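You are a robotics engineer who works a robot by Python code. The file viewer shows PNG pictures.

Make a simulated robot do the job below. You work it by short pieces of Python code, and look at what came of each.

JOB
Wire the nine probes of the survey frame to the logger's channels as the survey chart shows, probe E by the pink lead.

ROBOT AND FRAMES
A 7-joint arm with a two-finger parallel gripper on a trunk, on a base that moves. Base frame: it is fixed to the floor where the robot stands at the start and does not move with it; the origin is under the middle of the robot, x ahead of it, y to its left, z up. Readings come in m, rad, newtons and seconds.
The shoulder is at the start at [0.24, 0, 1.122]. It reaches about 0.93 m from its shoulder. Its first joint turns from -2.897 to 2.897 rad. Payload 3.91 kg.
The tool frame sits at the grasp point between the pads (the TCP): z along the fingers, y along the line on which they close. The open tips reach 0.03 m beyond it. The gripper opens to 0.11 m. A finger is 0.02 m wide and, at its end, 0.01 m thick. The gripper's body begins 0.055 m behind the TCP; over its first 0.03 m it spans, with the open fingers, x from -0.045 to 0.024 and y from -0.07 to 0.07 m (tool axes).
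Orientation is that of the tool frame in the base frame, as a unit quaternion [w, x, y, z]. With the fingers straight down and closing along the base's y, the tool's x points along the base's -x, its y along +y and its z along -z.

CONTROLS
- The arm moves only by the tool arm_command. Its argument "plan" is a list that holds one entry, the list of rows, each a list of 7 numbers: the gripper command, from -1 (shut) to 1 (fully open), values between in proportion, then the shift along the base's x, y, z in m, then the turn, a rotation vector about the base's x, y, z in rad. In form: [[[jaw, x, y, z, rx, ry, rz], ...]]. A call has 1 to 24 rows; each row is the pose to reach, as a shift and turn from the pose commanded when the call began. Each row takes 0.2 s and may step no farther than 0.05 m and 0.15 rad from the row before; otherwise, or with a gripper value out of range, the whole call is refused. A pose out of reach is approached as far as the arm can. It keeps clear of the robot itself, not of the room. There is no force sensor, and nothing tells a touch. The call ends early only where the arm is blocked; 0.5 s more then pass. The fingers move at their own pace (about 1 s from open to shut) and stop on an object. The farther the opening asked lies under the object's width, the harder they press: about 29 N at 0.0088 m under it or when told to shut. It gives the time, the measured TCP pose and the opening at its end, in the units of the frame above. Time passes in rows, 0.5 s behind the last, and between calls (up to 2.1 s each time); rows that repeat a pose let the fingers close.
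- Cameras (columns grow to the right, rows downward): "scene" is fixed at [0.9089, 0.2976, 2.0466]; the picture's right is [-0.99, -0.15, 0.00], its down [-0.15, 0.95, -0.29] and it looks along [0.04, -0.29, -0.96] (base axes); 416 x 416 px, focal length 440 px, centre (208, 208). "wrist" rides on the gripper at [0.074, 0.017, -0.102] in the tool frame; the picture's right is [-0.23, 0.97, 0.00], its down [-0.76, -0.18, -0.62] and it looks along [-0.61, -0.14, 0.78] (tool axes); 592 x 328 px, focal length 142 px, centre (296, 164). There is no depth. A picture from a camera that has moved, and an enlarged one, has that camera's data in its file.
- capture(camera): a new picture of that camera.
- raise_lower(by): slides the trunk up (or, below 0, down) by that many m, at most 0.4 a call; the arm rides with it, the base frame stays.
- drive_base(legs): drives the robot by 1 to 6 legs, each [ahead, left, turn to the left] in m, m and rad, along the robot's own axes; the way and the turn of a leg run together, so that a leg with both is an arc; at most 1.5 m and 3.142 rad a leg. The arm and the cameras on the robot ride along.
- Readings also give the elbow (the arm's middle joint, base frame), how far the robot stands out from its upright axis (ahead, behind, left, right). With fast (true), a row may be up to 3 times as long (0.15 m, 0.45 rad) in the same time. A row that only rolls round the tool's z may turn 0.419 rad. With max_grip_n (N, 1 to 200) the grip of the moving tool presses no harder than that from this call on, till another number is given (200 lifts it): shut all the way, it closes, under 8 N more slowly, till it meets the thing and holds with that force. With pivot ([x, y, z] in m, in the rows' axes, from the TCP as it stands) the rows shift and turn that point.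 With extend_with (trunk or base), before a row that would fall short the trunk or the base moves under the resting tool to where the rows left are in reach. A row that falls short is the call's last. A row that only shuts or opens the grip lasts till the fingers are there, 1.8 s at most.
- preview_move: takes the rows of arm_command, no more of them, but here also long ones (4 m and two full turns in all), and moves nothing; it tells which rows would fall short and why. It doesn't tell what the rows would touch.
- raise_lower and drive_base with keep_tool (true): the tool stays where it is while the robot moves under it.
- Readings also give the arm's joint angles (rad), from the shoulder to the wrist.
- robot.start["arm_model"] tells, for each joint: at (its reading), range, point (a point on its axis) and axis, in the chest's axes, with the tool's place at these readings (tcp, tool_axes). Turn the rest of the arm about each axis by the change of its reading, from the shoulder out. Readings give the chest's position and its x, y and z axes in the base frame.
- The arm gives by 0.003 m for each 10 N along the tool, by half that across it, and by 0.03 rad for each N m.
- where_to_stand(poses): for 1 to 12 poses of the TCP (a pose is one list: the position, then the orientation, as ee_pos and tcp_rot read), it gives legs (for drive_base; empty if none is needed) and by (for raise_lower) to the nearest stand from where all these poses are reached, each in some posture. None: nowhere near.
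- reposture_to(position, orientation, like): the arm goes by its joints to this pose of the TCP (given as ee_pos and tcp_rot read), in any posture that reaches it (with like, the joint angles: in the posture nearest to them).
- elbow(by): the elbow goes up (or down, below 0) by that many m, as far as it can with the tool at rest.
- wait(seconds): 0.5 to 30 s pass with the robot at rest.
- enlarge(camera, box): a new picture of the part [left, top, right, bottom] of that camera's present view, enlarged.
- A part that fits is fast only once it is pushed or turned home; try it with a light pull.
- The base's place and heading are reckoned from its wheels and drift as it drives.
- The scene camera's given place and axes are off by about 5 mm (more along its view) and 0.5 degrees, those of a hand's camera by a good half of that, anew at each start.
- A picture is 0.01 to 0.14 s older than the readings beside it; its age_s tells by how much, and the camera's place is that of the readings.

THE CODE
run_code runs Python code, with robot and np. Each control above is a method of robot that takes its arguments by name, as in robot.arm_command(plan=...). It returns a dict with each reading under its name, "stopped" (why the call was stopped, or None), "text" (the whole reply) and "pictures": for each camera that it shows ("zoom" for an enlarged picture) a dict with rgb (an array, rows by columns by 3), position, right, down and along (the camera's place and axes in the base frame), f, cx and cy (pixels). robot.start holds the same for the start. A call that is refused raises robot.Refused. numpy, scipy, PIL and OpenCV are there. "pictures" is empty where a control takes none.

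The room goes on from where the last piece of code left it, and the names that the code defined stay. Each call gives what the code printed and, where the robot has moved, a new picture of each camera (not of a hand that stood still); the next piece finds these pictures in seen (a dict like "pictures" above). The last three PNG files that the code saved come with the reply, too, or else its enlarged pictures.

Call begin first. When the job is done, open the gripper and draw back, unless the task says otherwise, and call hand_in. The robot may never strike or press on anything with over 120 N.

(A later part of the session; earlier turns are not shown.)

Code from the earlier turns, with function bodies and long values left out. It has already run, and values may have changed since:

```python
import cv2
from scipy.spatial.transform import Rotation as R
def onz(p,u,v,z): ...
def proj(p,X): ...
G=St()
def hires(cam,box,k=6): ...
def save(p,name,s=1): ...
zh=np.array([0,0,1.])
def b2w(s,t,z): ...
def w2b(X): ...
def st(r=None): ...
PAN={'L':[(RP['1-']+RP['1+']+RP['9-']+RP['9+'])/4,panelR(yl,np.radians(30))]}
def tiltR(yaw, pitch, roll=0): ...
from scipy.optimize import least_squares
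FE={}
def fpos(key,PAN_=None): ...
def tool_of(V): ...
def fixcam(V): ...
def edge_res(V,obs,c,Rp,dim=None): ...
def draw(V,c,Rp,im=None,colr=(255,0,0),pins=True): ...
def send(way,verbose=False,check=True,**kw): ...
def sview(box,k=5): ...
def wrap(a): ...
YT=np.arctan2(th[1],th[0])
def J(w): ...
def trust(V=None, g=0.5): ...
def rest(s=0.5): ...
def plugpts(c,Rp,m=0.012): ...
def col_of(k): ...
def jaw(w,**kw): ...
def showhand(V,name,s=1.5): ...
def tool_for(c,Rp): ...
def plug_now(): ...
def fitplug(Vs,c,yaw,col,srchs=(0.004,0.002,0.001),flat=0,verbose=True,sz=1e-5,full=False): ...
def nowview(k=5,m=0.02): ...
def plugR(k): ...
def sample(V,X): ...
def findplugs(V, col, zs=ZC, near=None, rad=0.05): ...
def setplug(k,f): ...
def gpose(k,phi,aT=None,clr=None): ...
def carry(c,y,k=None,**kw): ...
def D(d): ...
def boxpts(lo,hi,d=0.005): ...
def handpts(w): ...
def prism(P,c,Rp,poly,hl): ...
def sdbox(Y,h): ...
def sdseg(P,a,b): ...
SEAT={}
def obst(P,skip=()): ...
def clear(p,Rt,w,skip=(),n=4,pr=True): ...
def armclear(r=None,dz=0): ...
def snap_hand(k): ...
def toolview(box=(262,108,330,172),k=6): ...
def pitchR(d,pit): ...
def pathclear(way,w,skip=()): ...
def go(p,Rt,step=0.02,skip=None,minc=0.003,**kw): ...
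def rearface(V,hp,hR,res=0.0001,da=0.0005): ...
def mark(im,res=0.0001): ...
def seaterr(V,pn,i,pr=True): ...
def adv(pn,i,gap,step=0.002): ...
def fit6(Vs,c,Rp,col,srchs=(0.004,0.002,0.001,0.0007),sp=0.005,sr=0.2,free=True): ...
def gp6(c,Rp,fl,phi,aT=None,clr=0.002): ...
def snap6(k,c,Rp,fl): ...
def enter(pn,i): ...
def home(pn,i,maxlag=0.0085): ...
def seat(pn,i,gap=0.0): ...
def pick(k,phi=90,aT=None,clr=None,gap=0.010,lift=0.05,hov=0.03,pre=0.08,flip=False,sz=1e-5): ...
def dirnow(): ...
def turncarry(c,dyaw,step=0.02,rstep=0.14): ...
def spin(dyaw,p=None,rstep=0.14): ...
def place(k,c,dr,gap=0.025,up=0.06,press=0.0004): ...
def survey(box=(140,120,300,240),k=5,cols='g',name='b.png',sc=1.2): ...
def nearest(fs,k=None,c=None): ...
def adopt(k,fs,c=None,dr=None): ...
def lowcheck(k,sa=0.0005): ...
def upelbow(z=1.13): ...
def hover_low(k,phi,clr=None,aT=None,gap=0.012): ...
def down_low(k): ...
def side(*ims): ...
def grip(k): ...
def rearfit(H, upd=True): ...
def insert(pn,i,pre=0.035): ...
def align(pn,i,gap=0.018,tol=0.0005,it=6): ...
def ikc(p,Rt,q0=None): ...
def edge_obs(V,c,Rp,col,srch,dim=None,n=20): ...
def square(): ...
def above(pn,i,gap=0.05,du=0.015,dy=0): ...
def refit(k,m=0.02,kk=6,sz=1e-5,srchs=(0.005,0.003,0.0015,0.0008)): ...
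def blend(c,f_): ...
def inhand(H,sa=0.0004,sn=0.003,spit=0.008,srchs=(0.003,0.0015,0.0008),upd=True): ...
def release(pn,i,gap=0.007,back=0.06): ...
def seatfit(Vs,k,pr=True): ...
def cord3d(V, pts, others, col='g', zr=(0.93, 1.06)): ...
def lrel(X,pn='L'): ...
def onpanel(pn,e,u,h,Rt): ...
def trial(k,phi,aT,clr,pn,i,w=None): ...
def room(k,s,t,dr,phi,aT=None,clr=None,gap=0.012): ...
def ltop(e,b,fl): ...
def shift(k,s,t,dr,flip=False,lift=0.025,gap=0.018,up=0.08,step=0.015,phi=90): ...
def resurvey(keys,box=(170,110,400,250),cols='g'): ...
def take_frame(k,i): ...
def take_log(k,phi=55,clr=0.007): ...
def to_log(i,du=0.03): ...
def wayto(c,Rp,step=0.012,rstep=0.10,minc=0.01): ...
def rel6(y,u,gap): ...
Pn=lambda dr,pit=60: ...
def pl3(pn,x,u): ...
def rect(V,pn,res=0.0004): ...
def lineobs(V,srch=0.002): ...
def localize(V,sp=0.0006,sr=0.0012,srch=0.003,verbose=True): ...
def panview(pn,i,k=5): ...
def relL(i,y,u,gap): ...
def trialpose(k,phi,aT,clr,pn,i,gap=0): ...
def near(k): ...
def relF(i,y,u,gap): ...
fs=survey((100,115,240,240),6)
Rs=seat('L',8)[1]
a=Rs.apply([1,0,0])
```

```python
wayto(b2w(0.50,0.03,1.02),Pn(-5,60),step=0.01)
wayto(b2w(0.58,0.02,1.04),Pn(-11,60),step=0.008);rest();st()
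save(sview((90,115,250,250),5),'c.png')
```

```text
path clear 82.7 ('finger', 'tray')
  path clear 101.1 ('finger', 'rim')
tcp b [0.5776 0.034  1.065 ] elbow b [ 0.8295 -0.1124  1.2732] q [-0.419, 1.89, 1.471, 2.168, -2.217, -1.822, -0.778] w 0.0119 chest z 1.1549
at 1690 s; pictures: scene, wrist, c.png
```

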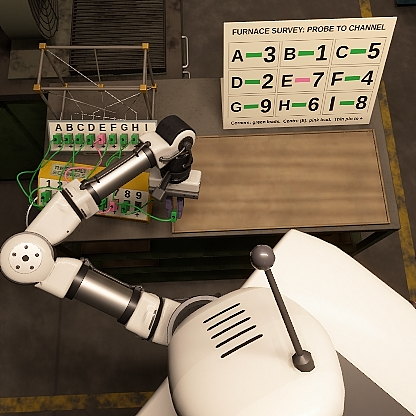

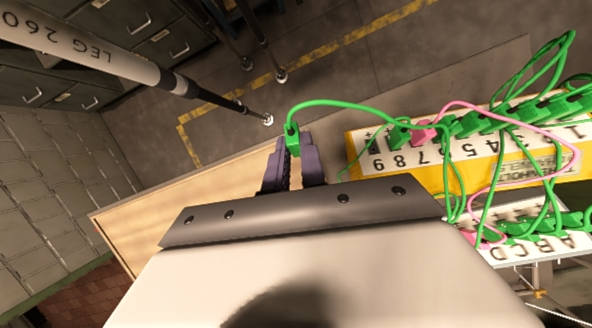

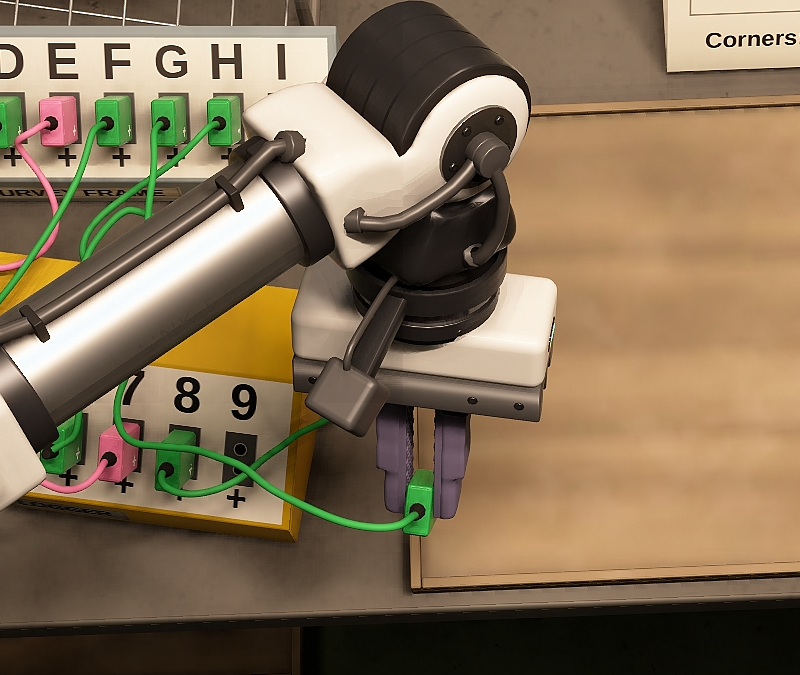

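```python
print(w2b(relL(8,0,0.02,0.085)))
wayto(relL(8,-0.035,0.02,0.09),Rs,step=0.008);rest();trust()
V=panview('L',8,6);seaterr(V,'L',8);W1=V
S=sview((90,150,190,240),6)
def axis_draw(V):
    im=V['rgb'].copy()
    for u in(-0.0125,0.0125):
        P=np.array([relL(8,0,u,g-0.0165) for g in np.arange(0,0.081,0.01)]);uv=proj(V,P)
        for q in uv: cv2.circle(im,tuple(np.round(q).astype(int)),2,(255,0,0) if u>0 else (0,0,255),-1)
    return im
save(axis_draw(V),'a.png');save(axis_draw(S),'b.png',1.5)
```

```text
[0.6869 0.042  1.0501]
  path clear 71.3 ('finger', '9a')
  gap 90.58 tip y -34.10 u 21.13 rot [-0.11  0.14  0.29] true-cmd [-0.07  0.8   0.54] n 8
at 1692 s; pictures: scene, wrist, a.png, b.png
```

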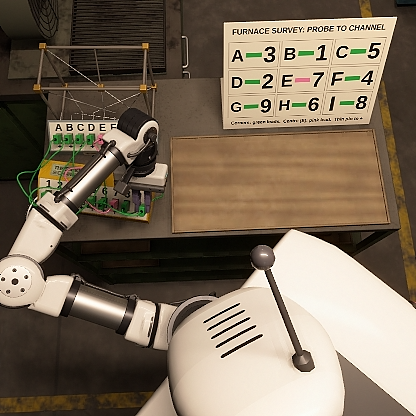

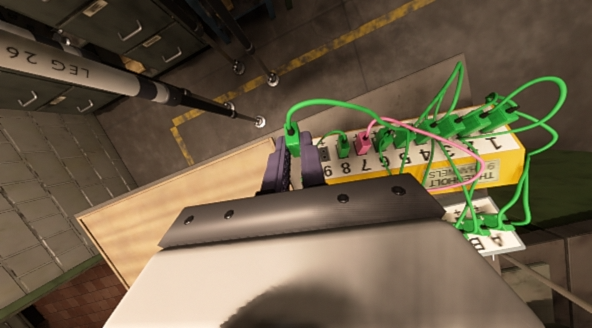

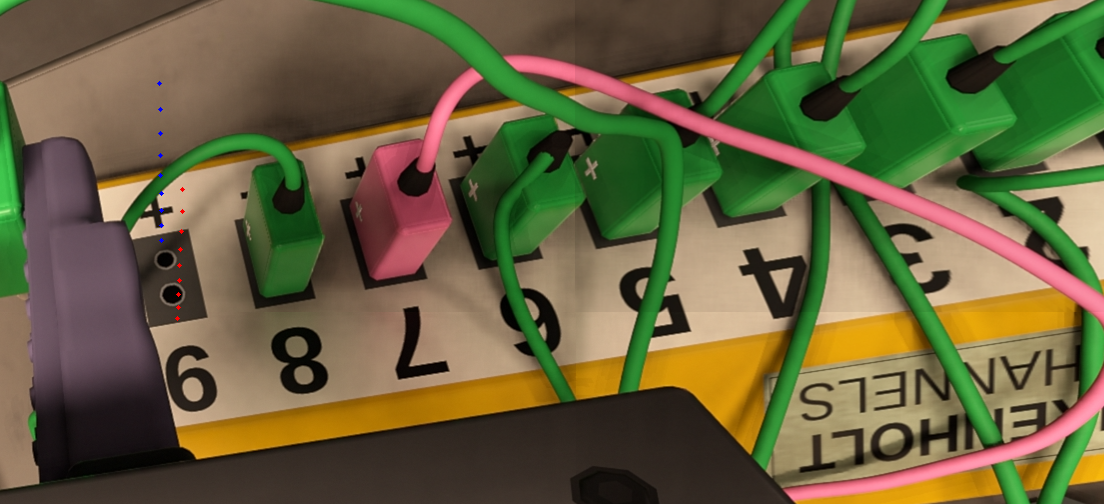

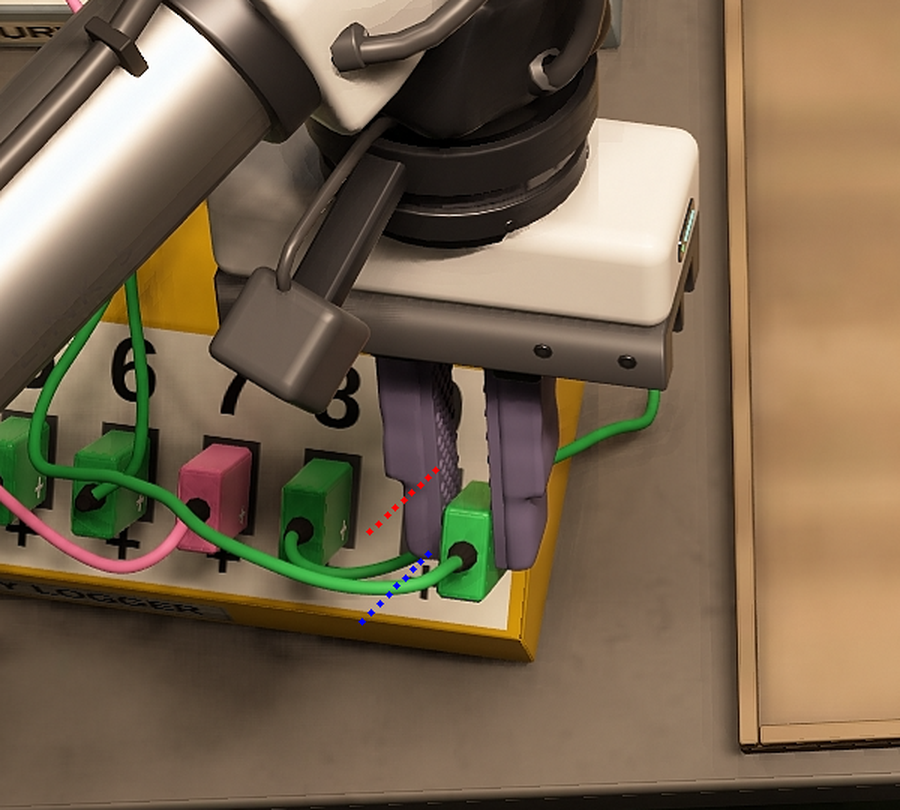

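```python
c9,R9=seat('L',8);rel=lambda X:(lambda y:np.round(np.array([y[1],y[2],-y[0]+0.0165])*1000,1))(R9.inv().apply(X-c9))
# trace cord in the wrist picture, then depth from scene pictures
pts=[(285,150),(265,140),(245,138),(215,144),(190,157),(170,174),(150,195),(135,215)]
X=cord3d(W1,pts,[G.S],zr=(0.93,1.03))
for x in X: print('y,u,h',rel(x))
for u,v in[(250,704),(270,690),(290,672),(320,650),(350,632),(380,612),(410,597),(440,592)]:
    print([tuple(rel(onz(G.S,u/1.2,v/1.2,z))) for z in (0.96,0.98,1.0)])
```

```text
y,u,h [25.7 -1.8 60.3]
y,u,h [19.6  0.9 71.4]
y,u,h [13.6  5.4 82.1]
y,u,h [10.6 -4.3 64.6]
y,u,h [ 5.1 -3.8 62. ]
y,u,h [ 0.6 -3.  57.5]
y,u,h [-4.4 -1.3 52.5]
y,u,h [-8.4  0.6 47.4]
[(np.float64(3.7), np.float64(-12.6), np.float64(16.3)), (np.float64(-0.5), np.float64(-7.3), np.float64(36.3)), (np.float64(-4.8), np.float64(-1.9), np.float64(56.3))]
[(np.float64(-2.5), np.float64(-7.3), np.float64(13.3)), (np.float64(-6.6), np.float64(-2.1), np.float64(33.3)), (np.float64(-10.7), np.float64(3.2), np.float64(53.4))]
[(np.float64(-8.4), np.float64(-0.7), np.float64(9.5)), (np.float64(-12.4), np.float64(4.4), np.float64(29.6)), (np.float64(-16.4), np.float64(9.6), np.float64(49.7))]
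[(np.float64(-17.6), np.float64(7.6), np.float64(4.6)), (np.float64(-21.5), np.float64(12.6), np.float64(24.9)), (np.float64(-25.3), np.float64(17.6), np.float64(45.1))]
[(np.float64(-27.2), np.float64(14.7), np.float64(0.6)), (np.float64(-30.8), np.float64(19.6), np.float64(20.9)), (np.float64(-34.5), np.float64(24.4), np.float64(41.2))]
[(np.float64(-36.6), np.float64(22.5), np.float64(-3.9)), (np.float64(-40.1), np.float64(27.2), np.float64(16.5)), (np.float64(-43.6), np.float64(31.9), np.float64(36.8))]
[(np.float64(-46.4), np.float64(28.6), np.float64(-7.4)), (np.float64(-49.8), np.float64(33.2), np.float64(13.0)), (np.float64(-53.1), np.float64(37.8), np.float64(33.4))]
[(np.float64(-56.9), np.float64(31.5), np.float64(-9.1)), (np.float64(-60.0), np.float64(36.1), np.float64(11.4)), (np.float64(-63.2), np.float64(40.6), np.float64(31.8))]
at 1692 s; pictures: none, as the robot has not moved
```

```python
wayto(relL(8,0.0,0.027,0.08),Rs,step=0.008)
wayto(relL(8,0.0,0.027,0.024),Rs,step=0.005,minc=0.003);rest()
W=hires('wrist',(230,50,400,190),5);save(W,'a.png')
wayto(relL(8,0.0,0.0,0.022),Rs,step=0.004,minc=0.003);rest()
V=panview('L',8,5);seaterr(V,'L',8);p,Rt=tool_of(V);save(draw(V,p+Rt.apply(G.hp),Rt*G.hR),'b.png')
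save(sview((90,160,180,240),6),'c.png',1.5)
```

```text
path clear 50.4 ('finger', '9a')
  path clear 16.1 ('finger', '9a')
  path clear 7.4 ('finger', '9a')
  gap 21.58 tip y -0.10 u -0.09 rot [ 0.27  0.16 -0.01] true-cmd [ 0.49 -0.21  0.04] n 7
at 1699 s; pictures: scene, wrist, a.png, b.png, c.png
```

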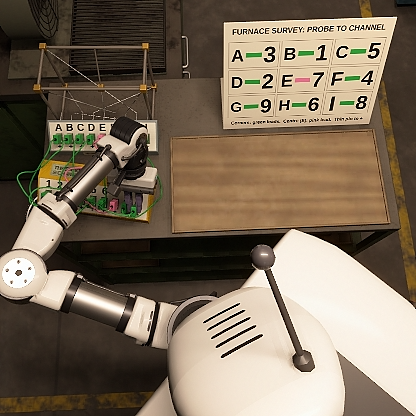

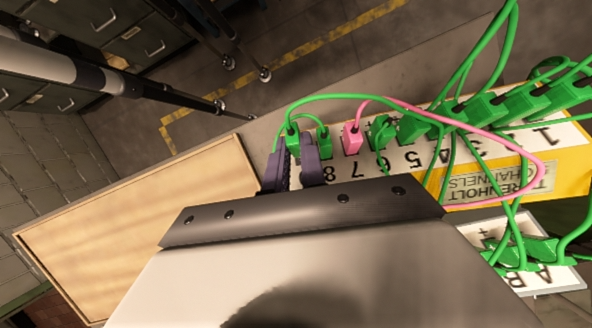

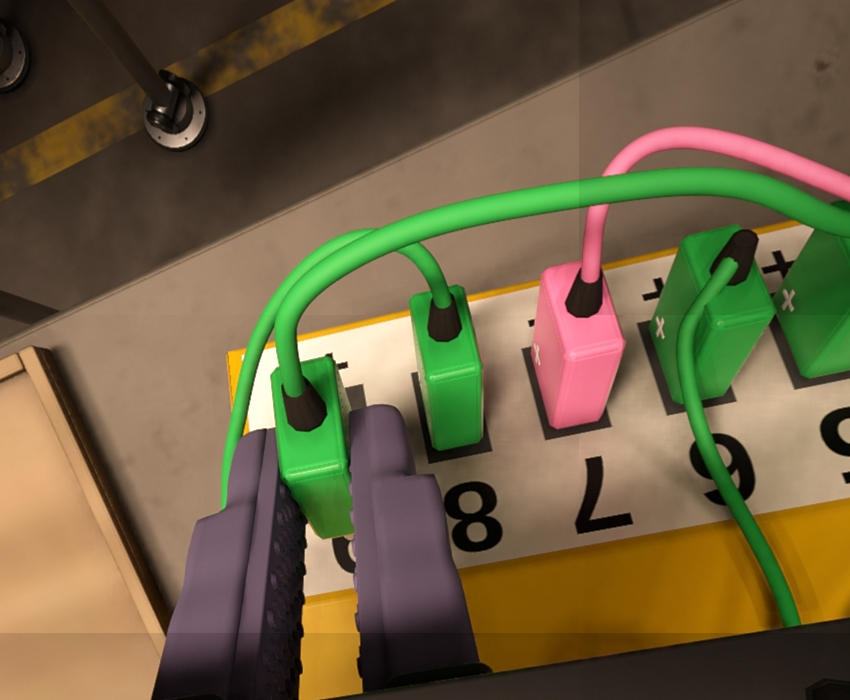

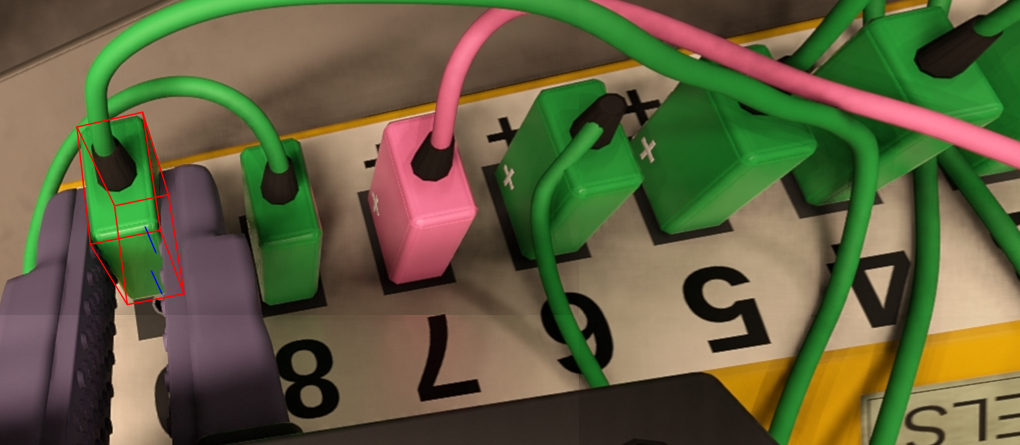

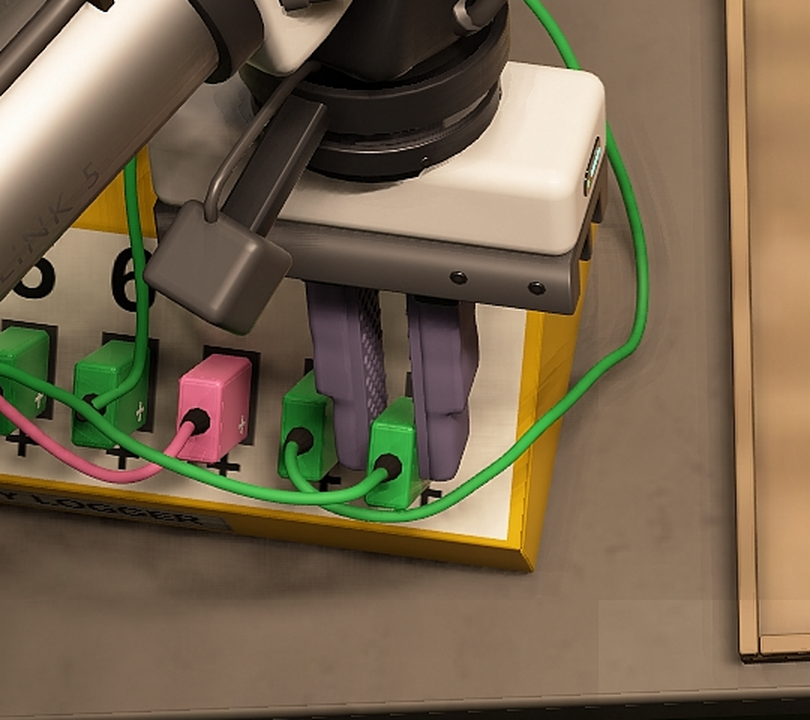

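```python
H=toolview((262,108,325,175));im=inhand(H,sa=0.0002,spit=0.002,upd=False);save(im,'a.png',1.5)
r=insert('L',8,pre=0.021);print(r)
save(hires('wrist',(230,50,400,190),5),'b.png')
```

```text
in hand: a -0.04 up -0.40 pitch 0.01 deg, edge bias 0.03 29
  clear [(4.6, 'finger', 'logger'), (7.4, 'finger', '9a'), (31.7, 'finger', '3b')]
  path clear 7.4 ('finger', '9a')
  gap 20.80 tip y -0.11 u -0.53 rot [ 0.25  0.17 -0.07] true-cmd [ 0.27 -0.17 -0.41] n 7
  gap 18.68 tip y 0.04 u 1.03 rot [-0.38 -0.43 -0.13] true-cmd [-0.87  0.3   0.69] n 7
  gap 17.61 tip y 0.28 u -0.03 rot [-0.15  0.18  0.26] true-cmd [0.47 0.14 0.12] n 7
 cmd 14.0  gap 14.35 tip y 0.55 u -0.26 rot [0.29 0.15 0.03] true-cmd [-0.28  0.4  -0.14] n 7
 cmd 11.5  gap 12.32 tip y -0.24 u 0.02 rot [ 0.21  0.23 -0.09] true-cmd [-0.72 -0.26  0.2 ] n 7
 cmd 9.0  gap 10.50 tip y -0.28 u 0.08 rot [0.2  0.32 0.03] true-cmd [-1.36 -0.39  0.33] n 7
 cmd 6.0  gap 7.70 tip y -0.35 u 0.18 rot [0.18 0.11 0.02] true-cmd [-1.65 -0.44  0.26] n 7
 cmd 3.0  gap 5.93 tip y -0.27 u 0.06 rot [0.18 0.34 0.07] true-cmd [-2.78 -0.4   0.33] n 8
 cmd 0.0  gap 3.33 tip y -0.29 u 0.10 rot [0.21 0.53 0.18] true-cmd [-3.1  -0.52  0.52] n 8
 cmd -3.0  gap 0.73 tip y -0.26 u 0.07 rot [0.23 0.51 0.1 ] true-cmd [-3.51 -0.44  0.46] n 8
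 cmd -4.5  gap 0.64 tip y -0.24 u 0.03 rot [0.21 0.58 0.03] true-cmd [-4.89 -0.35  0.48] n 8
 cmd 2.1  gap 0.69 tip y -0.24 u 0.09 rot [ 0.16  0.13 -0.01] true-cmd [ 1.51 -0.3   0.19] n 8
  home at 0.64, holds: True
 cmd -3.4  gap 0.68 tip y -0.24 u 0.09 rot [0.23 0.41 0.07] true-cmd [-3.86 -0.4   0.4 ] n 8
(np.float64(0.0006418705509767422), np.True_)
at 1709 s; pictures: scene, wrist, a.png, c.png, b.png
```

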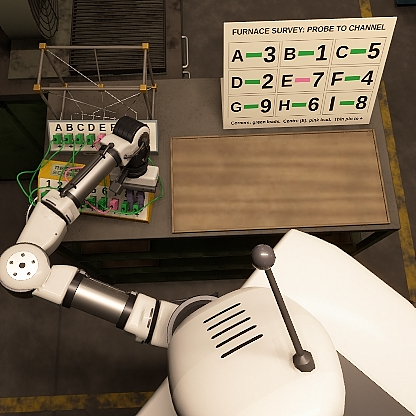

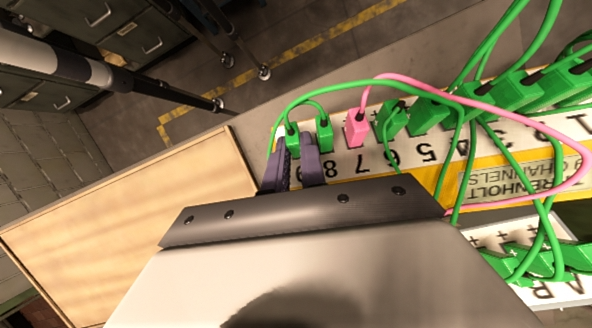

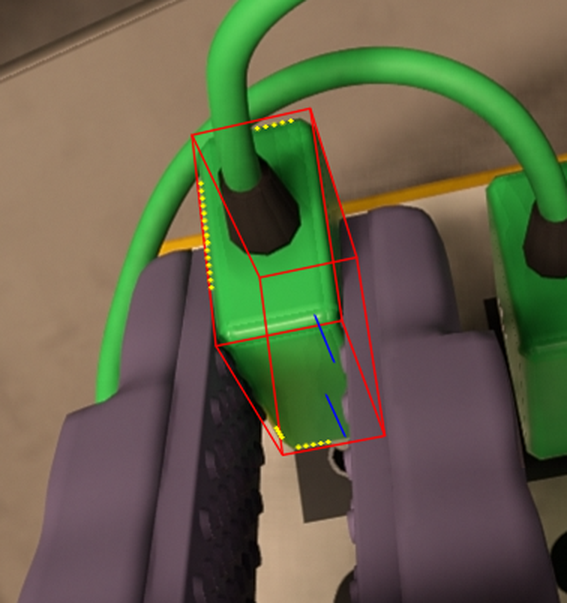

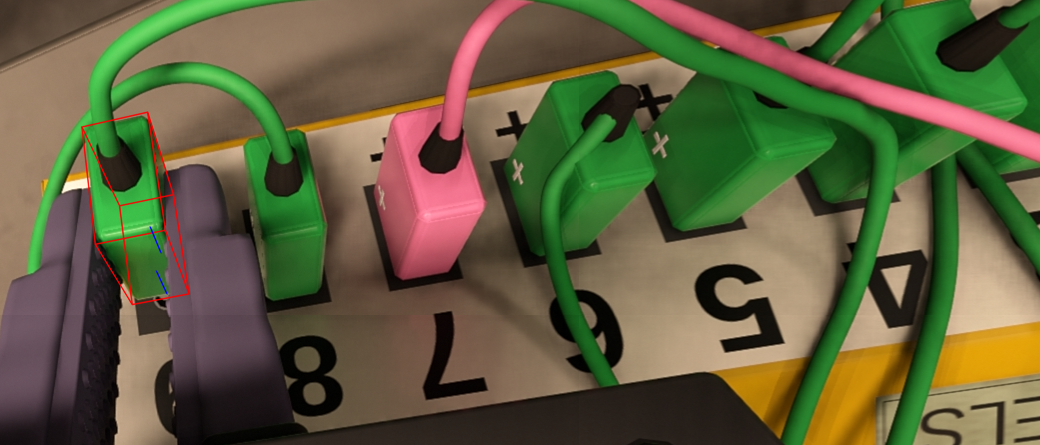

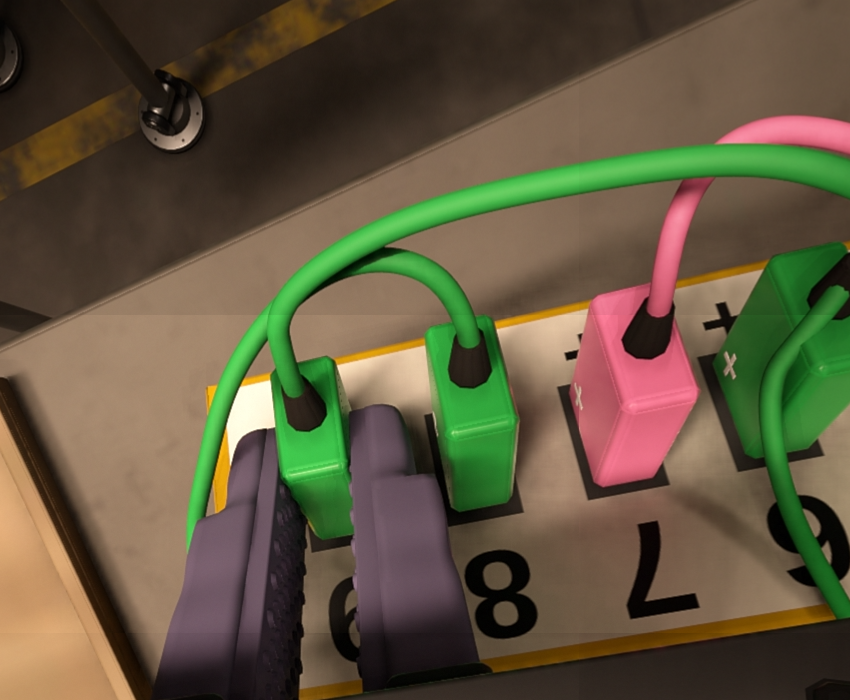

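```python
k=G.k;jaw(0.0125+0.005);rest();SEAT[k]=('L',8)
d=-G.R.apply([0,0,1])+PAN['L'][1][:,2]*0.15;d/=np.linalg.norm(d)
go(G.p+d*0.035,G.R,step=0.007,skip=(k,),minc=0.001);rest()
save(hires('wrist',(210,50,400,190),5),'a.png');save(sview((90,160,180,240),6),'c.png',1.5)
```

```text
path clear 4.4 ('finger', '9a')
at 1712 s; pictures: scene, wrist, a.png, c.png
```

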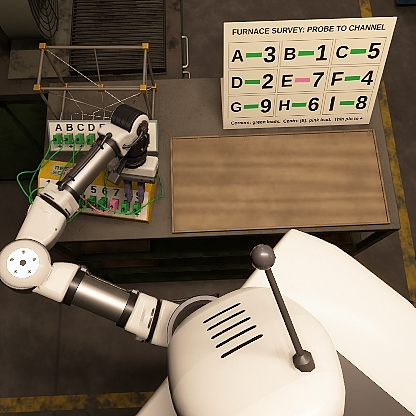

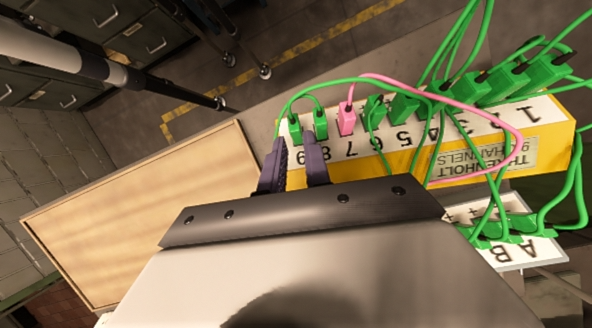

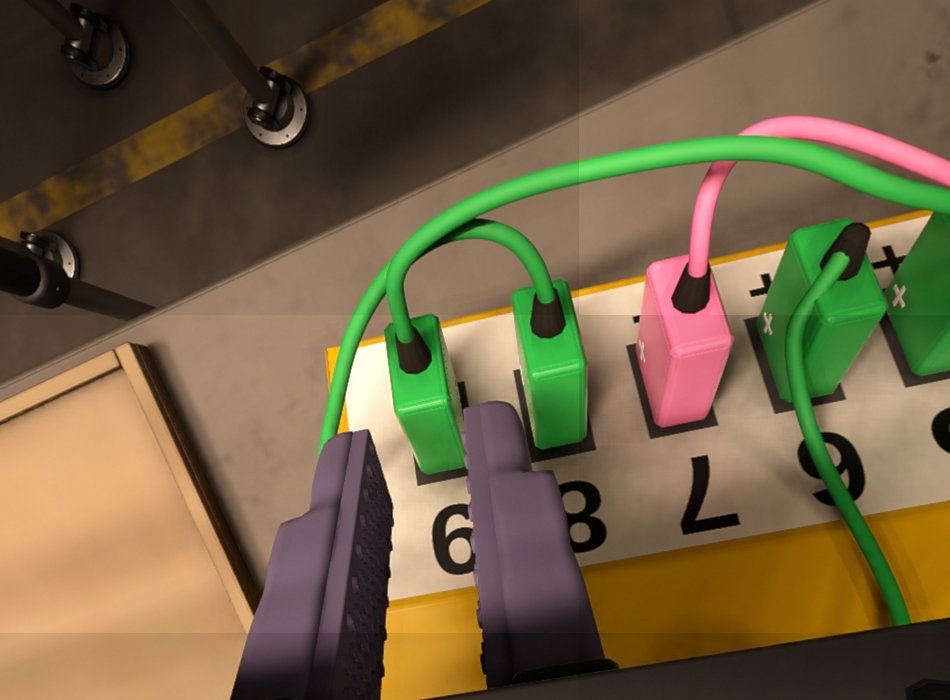

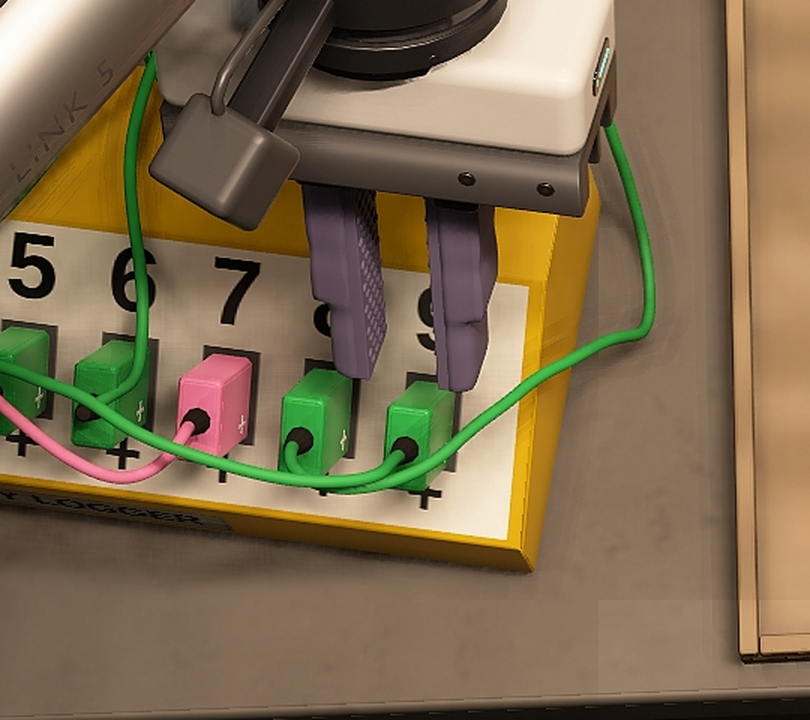

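```python
G.k=None
go(G.p+zh*0.06+d*0.02,G.R,step=0.02,skip=())
go(b2w(0.64,0.11,1.10),tiltR(0,0),step=0.02,skip=());rest();trust()
VS=[]
def shot():
    w=robot.capture(camera='wrist')['pictures']['wrist']
    X=np.array([fpos(q) for q in FE]+[seat(pn,i,0.03)[0] for pn in'LF' for i in range(9)]);X=X[(X-w['position'])@w['along']>0.03];uv=proj(w,X)
    ok=(uv[:,0]>60)&(uv[:,0]<540)&(uv[:,1]>15)&(uv[:,1]<215);uv=uv[ok]
    V=fixcam(hires('wrist',[uv[:,0].min()-12,uv[:,1].min()-12,uv[:,0].max()+12,uv[:,1].max()+12],5))
    V['n']=localize(V,sp=0.001,sr=0.001);VS.append(V);return V
V=shot();save(V,'a.png')
go(b2w(0.76,0.15,1.14),tiltR(0,0),step=0.02,skip=());rest();trust();armclear();V=shot();save(V,'b.png')
print(SEAT)
```

```text
path clear 31.9 ('finger', '7b')
  path clear 88.6 ('finger', '7b')
localize n 17 2 rms 0.11 corr [0.  0.2 0.3 0.1 0.4 1.4]
  path clear 95.9 ('finger', '7b')
  arm clear [(252, 'frame'), (271, 'chart'), (286, '8b')] elbow [ 0.8561 -0.1941  1.2739]
localize n 16 3 rms 0.08 corr [-0.1 -0.  -0.5 -0.8 -0.4  0.6]
{'1a': ('F', 0), '1b': ('L', 2), '2a': ('F', 1), '2b': ('L', 0), '4a': ('F', 3), '4b': ('L', 1), '8a': ('F', 2), '8b': ('L', 4), '5b': ('F', 5), '5a': ('L', 3), '6b': ('F', 7), '6a': ('L', 5), '3a': ('F', 4), '3b': ('L', 6), '9a': ('L', 7), '9b': ('F', 8), '7a': ('F', 6), '7b': ('L', 8)}
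at 1718 s; pictures: scene, wrist, a.png, b.png
```

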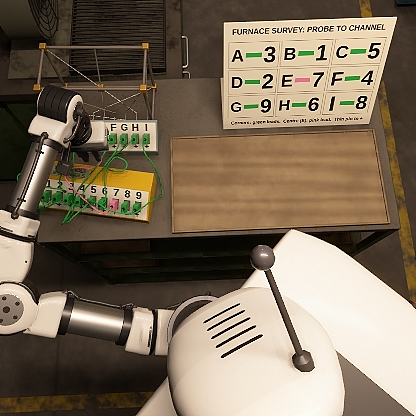

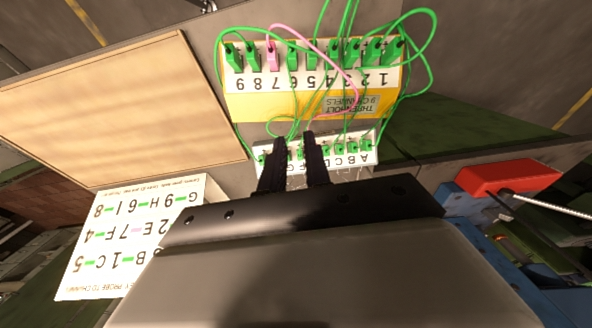

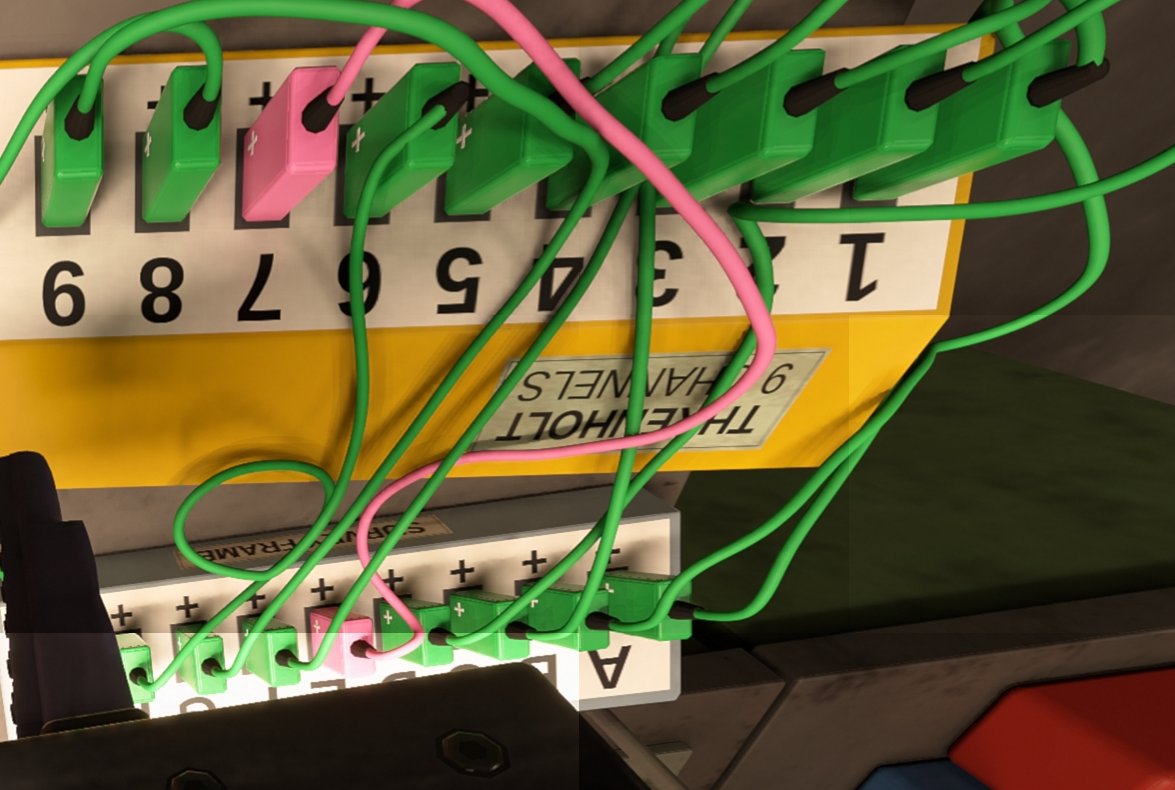

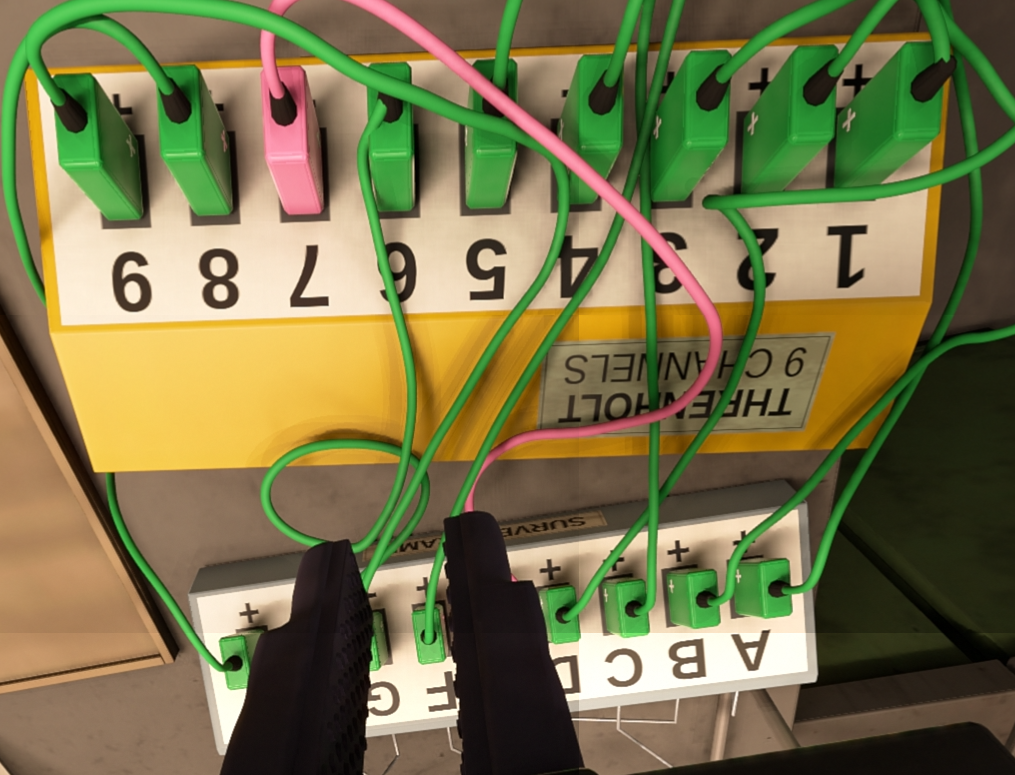

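```python
go(b2w(0.77,0.225,1.12),tiltR(0,0),step=0.02,skip=(),minc=0.015);rest();trust();V=shot();save(V,'a.png')
go(b2w(0.68,0.225,1.10),tiltR(0,0),step=0.02,skip=(),minc=0.015);rest();trust();V=shot();save(V,'b.png')
for k,(pn,i) in sorted(SEAT.items(),key=lambda a:a[1]):
    try: seatfit([V for V in VS if V['n']>=6],k)
    except Exception as e: print(k,'err',e)
```

```text
path clear 94.9 ('body', 'frame')
localize n 21 1 rms 0.12 corr [ 0.3  0.1  0.5 -0.6 -0.3  1.3]
  path clear 69.8 ('body', 'frame')
localize n 14 0 rms 0.11 corr [-0.6  0.7  0.  -0.2  0.1 -0.8]
1a ('F', 0) gap -1.26 [ 0.37 -0.38  0.05] n 89 sd 0.73
2a ('F', 1) gap -0.78 [ 0.04 -0.06  0.03] n 106 sd 0.42
8a ('F', 2) gap -0.46 [ 0.17 -0.13  0.06] n 48 sd 0.34
4a ('F', 3) gap 0.67 [ 0.03 -1.22  0.01] n 53 sd 0.45
3a ('F', 4) gap -0.72 [-0.11  0.01 -0.05] n 66 sd 0.25
5b ('F', 5) gap -0.66 [-0.17 -0.29  0.03] n 58 sd 0.29
7a ('F', 6) gap -0.34 [-0.15 -0.09 -0.14] n 51 sd 0.69
6b ('F', 7) gap 0.10 [ 0.01  0.34 -0.13] n 47 sd 0.36
9b ('F', 8) gap 0.13 [-0.02  0.06  0.03] n 47 sd 0.31
2b ('L', 0) gap 0.31 [-0.36  0.22  0.12] n 73 sd 0.33
4b ('L', 1) gap 0.30 [-0.36  0.1   0.09] n 75 sd 0.26
1b ('L', 2) gap 0.10 [-0.07  0.06  0.02] n 62 sd 0.26
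5a ('L', 3) gap 0.10 [0.1  0.02 0.12] n 53 sd 0.25
8b ('L', 4) gap 0.17 [-0.25  0.27  0.12] n 61 sd 0.29
6a ('L', 5) gap -0.14 [-0.04  0.07  0.17] n 62 sd 0.22
3b ('L', 6) gap -0.12 [-0.12 -0.24  0.  ] n 100 sd 0.18
9a ('L', 7) gap 0.39 [-0.17 -1.1   0.05] n 91 sd 0.22
7b ('L', 8) gap -0.30 [-0.12 -0.75  0.05] n 94 sd 0.17
at 1721 s; pictures: scene, wrist, a.png, b.png
```

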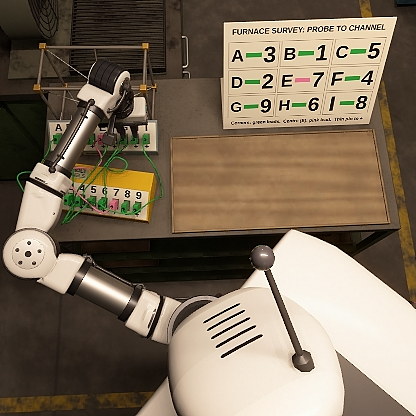

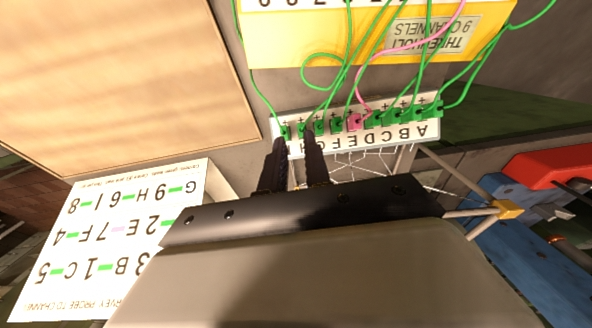

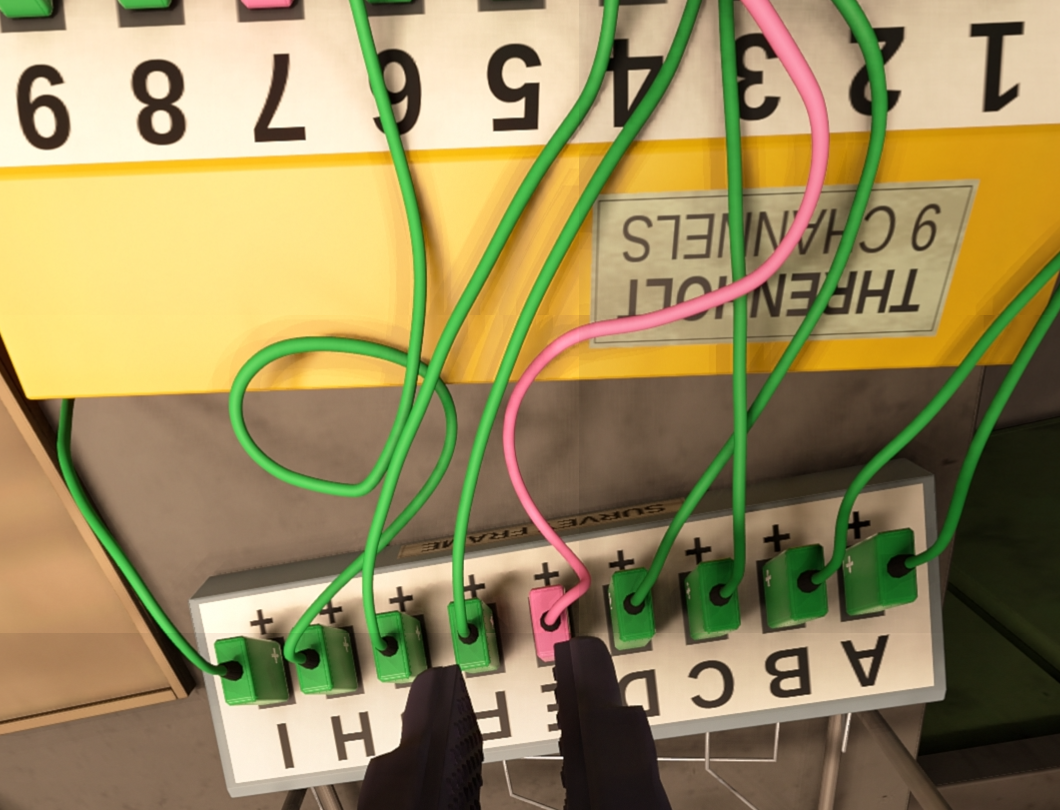

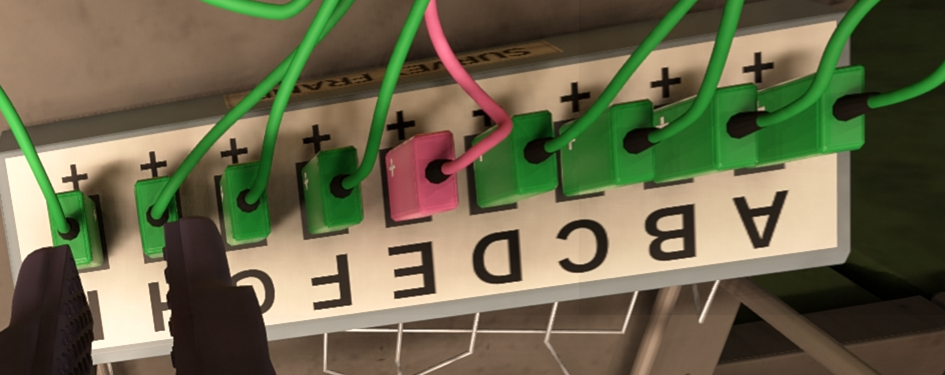

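```python
go(b2w(0.62,0.16,1.14),tiltR(0,0),step=0.03,skip=(),minc=0.02)
go(b2w(0.40,0.11,1.14),tiltR(0,0),step=0.035,skip=(),minc=0.02);armclear()
go(b2w(0.18,0.08,1.14),tiltR(0,0),step=0.035,skip=(),minc=0.02);armclear()
send([(1.0,G.p.copy(),G.R)]*2,check=False);rest();st()
save(sview((5,105,185,255),6),'a.png',1.1)
save(sview((210,10,410,140),4),'b.png')
```

```text
path clear 87.7 ('body', 'frame')
  path clear 136.5 ('finger', 'logger')
  arm clear [(257, '9a'), (258, '3b'), (260, '7b')] elbow [ 0.7391 -0.0056  1.2901]
  path clear 197.3 ('finger', 'tray')
  arm clear [(275, 'frame'), (288, '7b'), (291, 'logger')] elbow [0.5329 0.069  1.2996]
tcp b [0.1791 0.078  1.1403] elbow b [0.5389 0.071  1.2977] q [0.651, 1.963, 1.403, 1.74, -1.99, -1.662, -1.641] w 0.1099 chest z 1.1552
at 1728 s; pictures: scene, wrist, a.png, b.png
```

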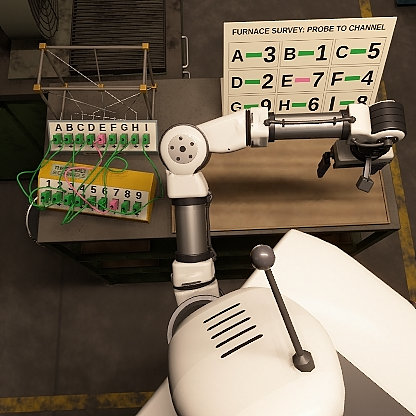

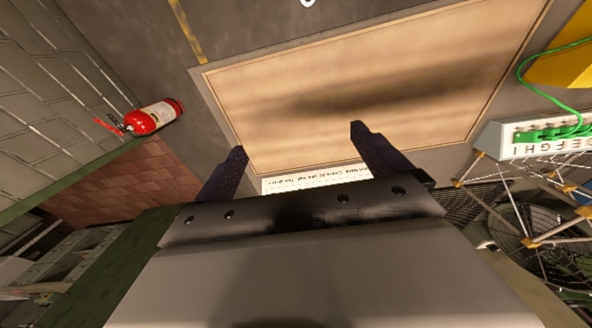

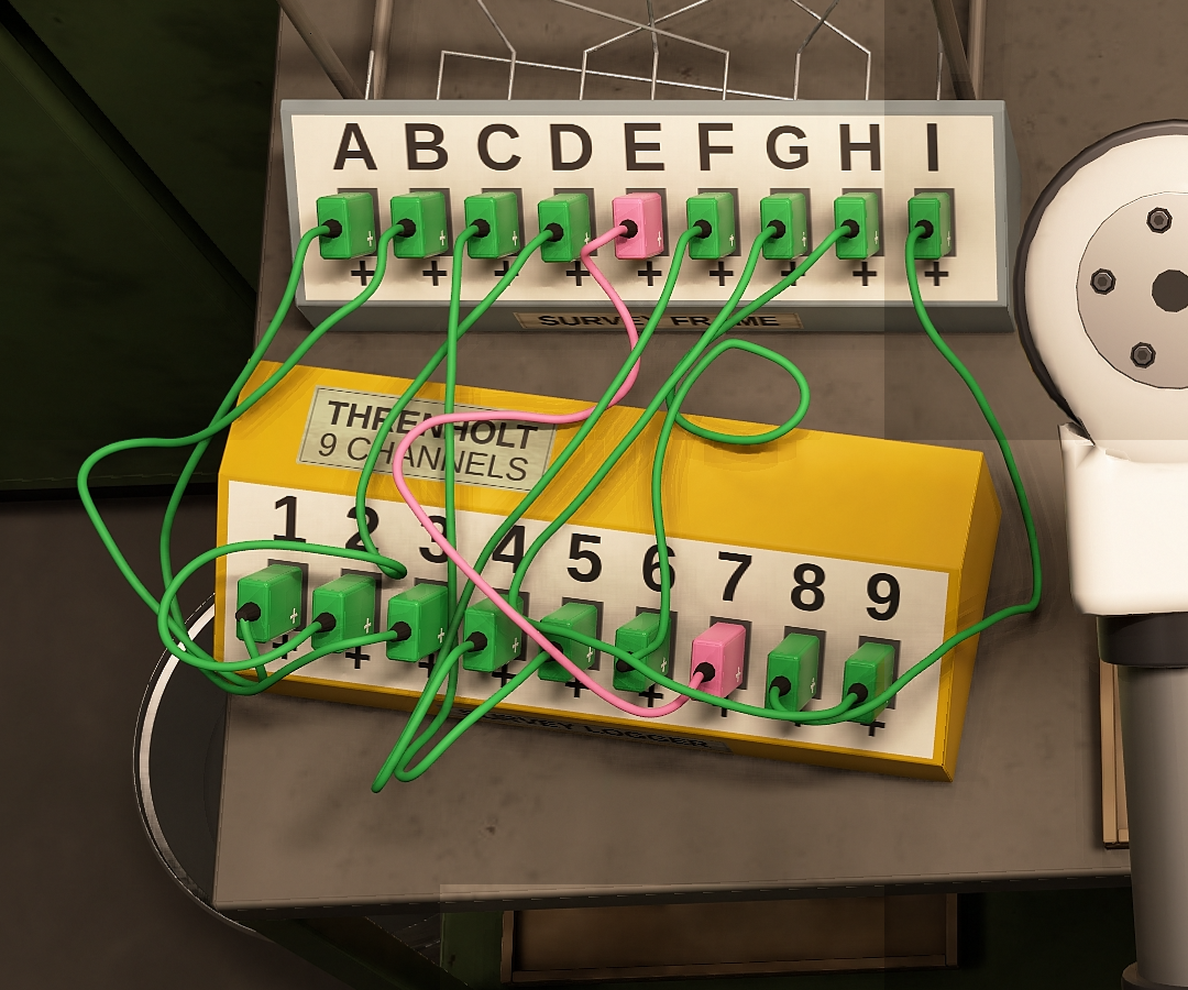

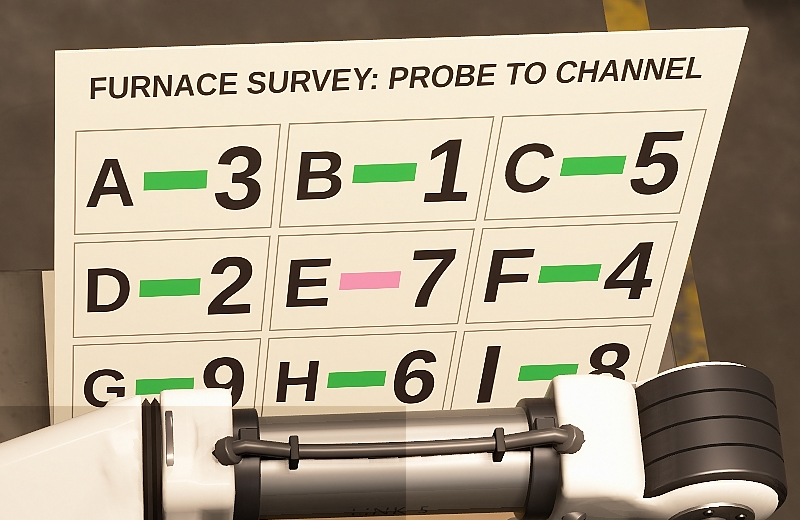

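```python
def seatfit2(Vs,k):
    c0,R0=seat(*SEAT[k]);x=np.zeros(6);nose=c0+R0.apply([0.0165,0,0])
    def pose(x):
        Rk=R0*R.from_rotvec([0,x[3],x[4]]);return nose+R0.apply(x[:3])-Rk.apply([0.0165,0,0]),Rk
    for srch in(0.003,0.0015,0.0008):
        ob=[edge_obs(V,*pose(x),col_of(k),srch) for V in Vs]
        f=lambda x: np.concatenate([(edge_res(V,o,*pose(x))+x[5])/(srch*0.3) for V,o in zip(Vs,ob) if len(o)]+[x/[0.004,0.0003,0.0003,0.03,0.02,0.0001]])
        s=least_squares(f,x,loss='cauchy',x_scale=[1e-3]*3+[0.03]*2+[1e-3]);x=s.x
    print(k,SEAT[k],'gap %.2f y %.2f u %.2f pitch %.1f yaw %.1f'%(-x[0]*1e3,x[1]*1e3,x[2]*1e3,np.degrees(x[3]),np.degrees(x[4])),'n',sum(map(len,ob)),'sd %.2f'%(np.sqrt(np.linalg.inv(s.jac.T@s.jac)[0,0])*1000))
for k in['8a','4a','3a','5b','3b','9a','7b']: seatfit2(VS,k)
V=VS[-1];pts=np.vstack([plugpts(*seat('F',i),0.008) for i in(2,3,4)]);uv=proj(V,pts);x0,y0=np.floor(uv.min(0)).astype(int);x1,y1=np.ceil(uv.max(0)).astype(int)
save(V['rgb'][max(y0,0):y1,max(x0,0):x1].copy(),'a.png',3)
```

```text
8a ('F', 2) gap -0.47 y 0.13 u -0.12 pitch -0.1 yaw -0.2 n 48 sd 0.49
4a ('F', 3) gap 0.40 y 0.03 u -0.55 pitch -1.8 yaw -0.2 n 56 sd 0.47
3a ('F', 4) gap 0.28 y -0.73 u 0.03 pitch -0.3 yaw -0.9 n 71 sd 0.34
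5b ('F', 5) gap -0.75 y -0.06 u -0.04 pitch -0.6 yaw 0.2 n 58 sd 0.38
3b ('L', 6) gap 0.14 y -0.36 u 0.07 pitch -0.8 yaw -0.5 n 103 sd 0.17
9a ('L', 7) gap 0.22 y -0.09 u -0.49 pitch -2.5 yaw 0.1 n 108 sd 0.19
7b ('L', 8) gap -0.13 y 0.12 u -0.31 pitch -1.1 yaw 0.5 n 101 sd 0.18
at 1728 s; pictures: a.png
```

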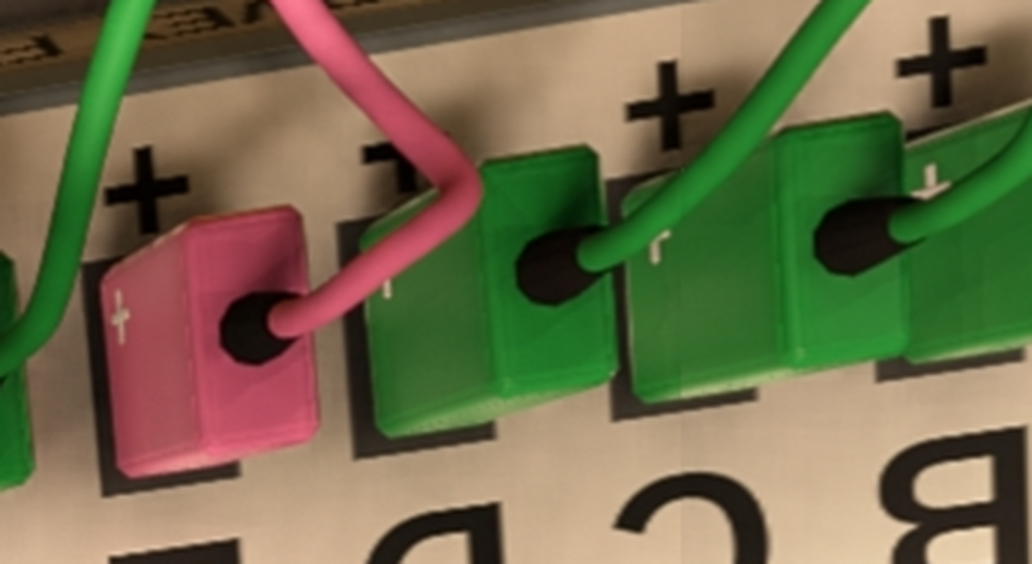

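```python
def seatpose(k,gap,u,pit):
    c0,R0=seat(*SEAT[k]);nose=c0+R0.apply([0.0165-gap,0,u]);Rk=R0*R.from_rotvec([0,np.radians(pit),0]);return nose-Rk.apply([0.0165,0,0]),Rk
k='9a';ck,Rk=seatpose(k,0.0002,-0.0005,-2.5)
pg,Rg=gp6(ck,Rk,0,55,None,0.007);clear(pg,Rg,0.0185,(k,));ikc(pg,Rg)
send([(J(0.0185),G.p.copy(),G.R)]*2,check=False)
go(b2w(0.42,0.11,1.14),tiltR(0,0),step=0.035,skip=(),minc=0.02)
ax=Rg.apply([0,0,1]);print(w2b(pg-ax*0.06))
go(pg-ax*0.06+zh*0.07,Rg,step=0.03,skip=(),minc=0.02);trust();armclear(dz=-0.12)
go(pg-ax*0.06,Rg,step=0.015,skip=(),minc=0.01);rest();V=panview('L',7);trust(V,1.0)
go(pg-ax*0.035,Rg,step=0.008,skip=(),minc=0.002);rest();V=panview('L',7);print(V['n'],np.round(Rg.inv().apply(tool_of(V)[0]-(pg-ax*0.035))*1000,2))
save(draw(V,ck,Rk),'a.png');st()
```

```text
clear [(4.1, 'finger', '3b'), (4.1, 'finger', '7b'), (5.0, 'finger', 'logger'), (28.4, 'finger', '6a')]
   ik [-0.56  1.83  1.68  1.97 -1.92 -1.74 -0.37] 0.0 [ 0.86 -0.16  1.25]
  path clear 197.3 ('finger', 'tray')
[0.7045 0.1074 1.0469]
  path clear 102.5 ('finger', '9a')
  arm clear [(112, 'frame'), (142, '3b'), (143, '6a')] elbow [ 0.8354 -0.147   1.2903]
  path clear 38.0 ('finger', '9a')
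  path clear 13.2 ('finger', '9a')
6 [ 0.12 -0.38  0.94]
tcp b [0.7061 0.0973 1.0223] elbow b [ 0.8503 -0.1461  1.2499] q [-0.536, 1.833, 1.606, 1.92, -1.95, -1.822, -0.374] w 0.0185 chest z 1.1553
at 1738 s; pictures: scene, wrist, a.png
```

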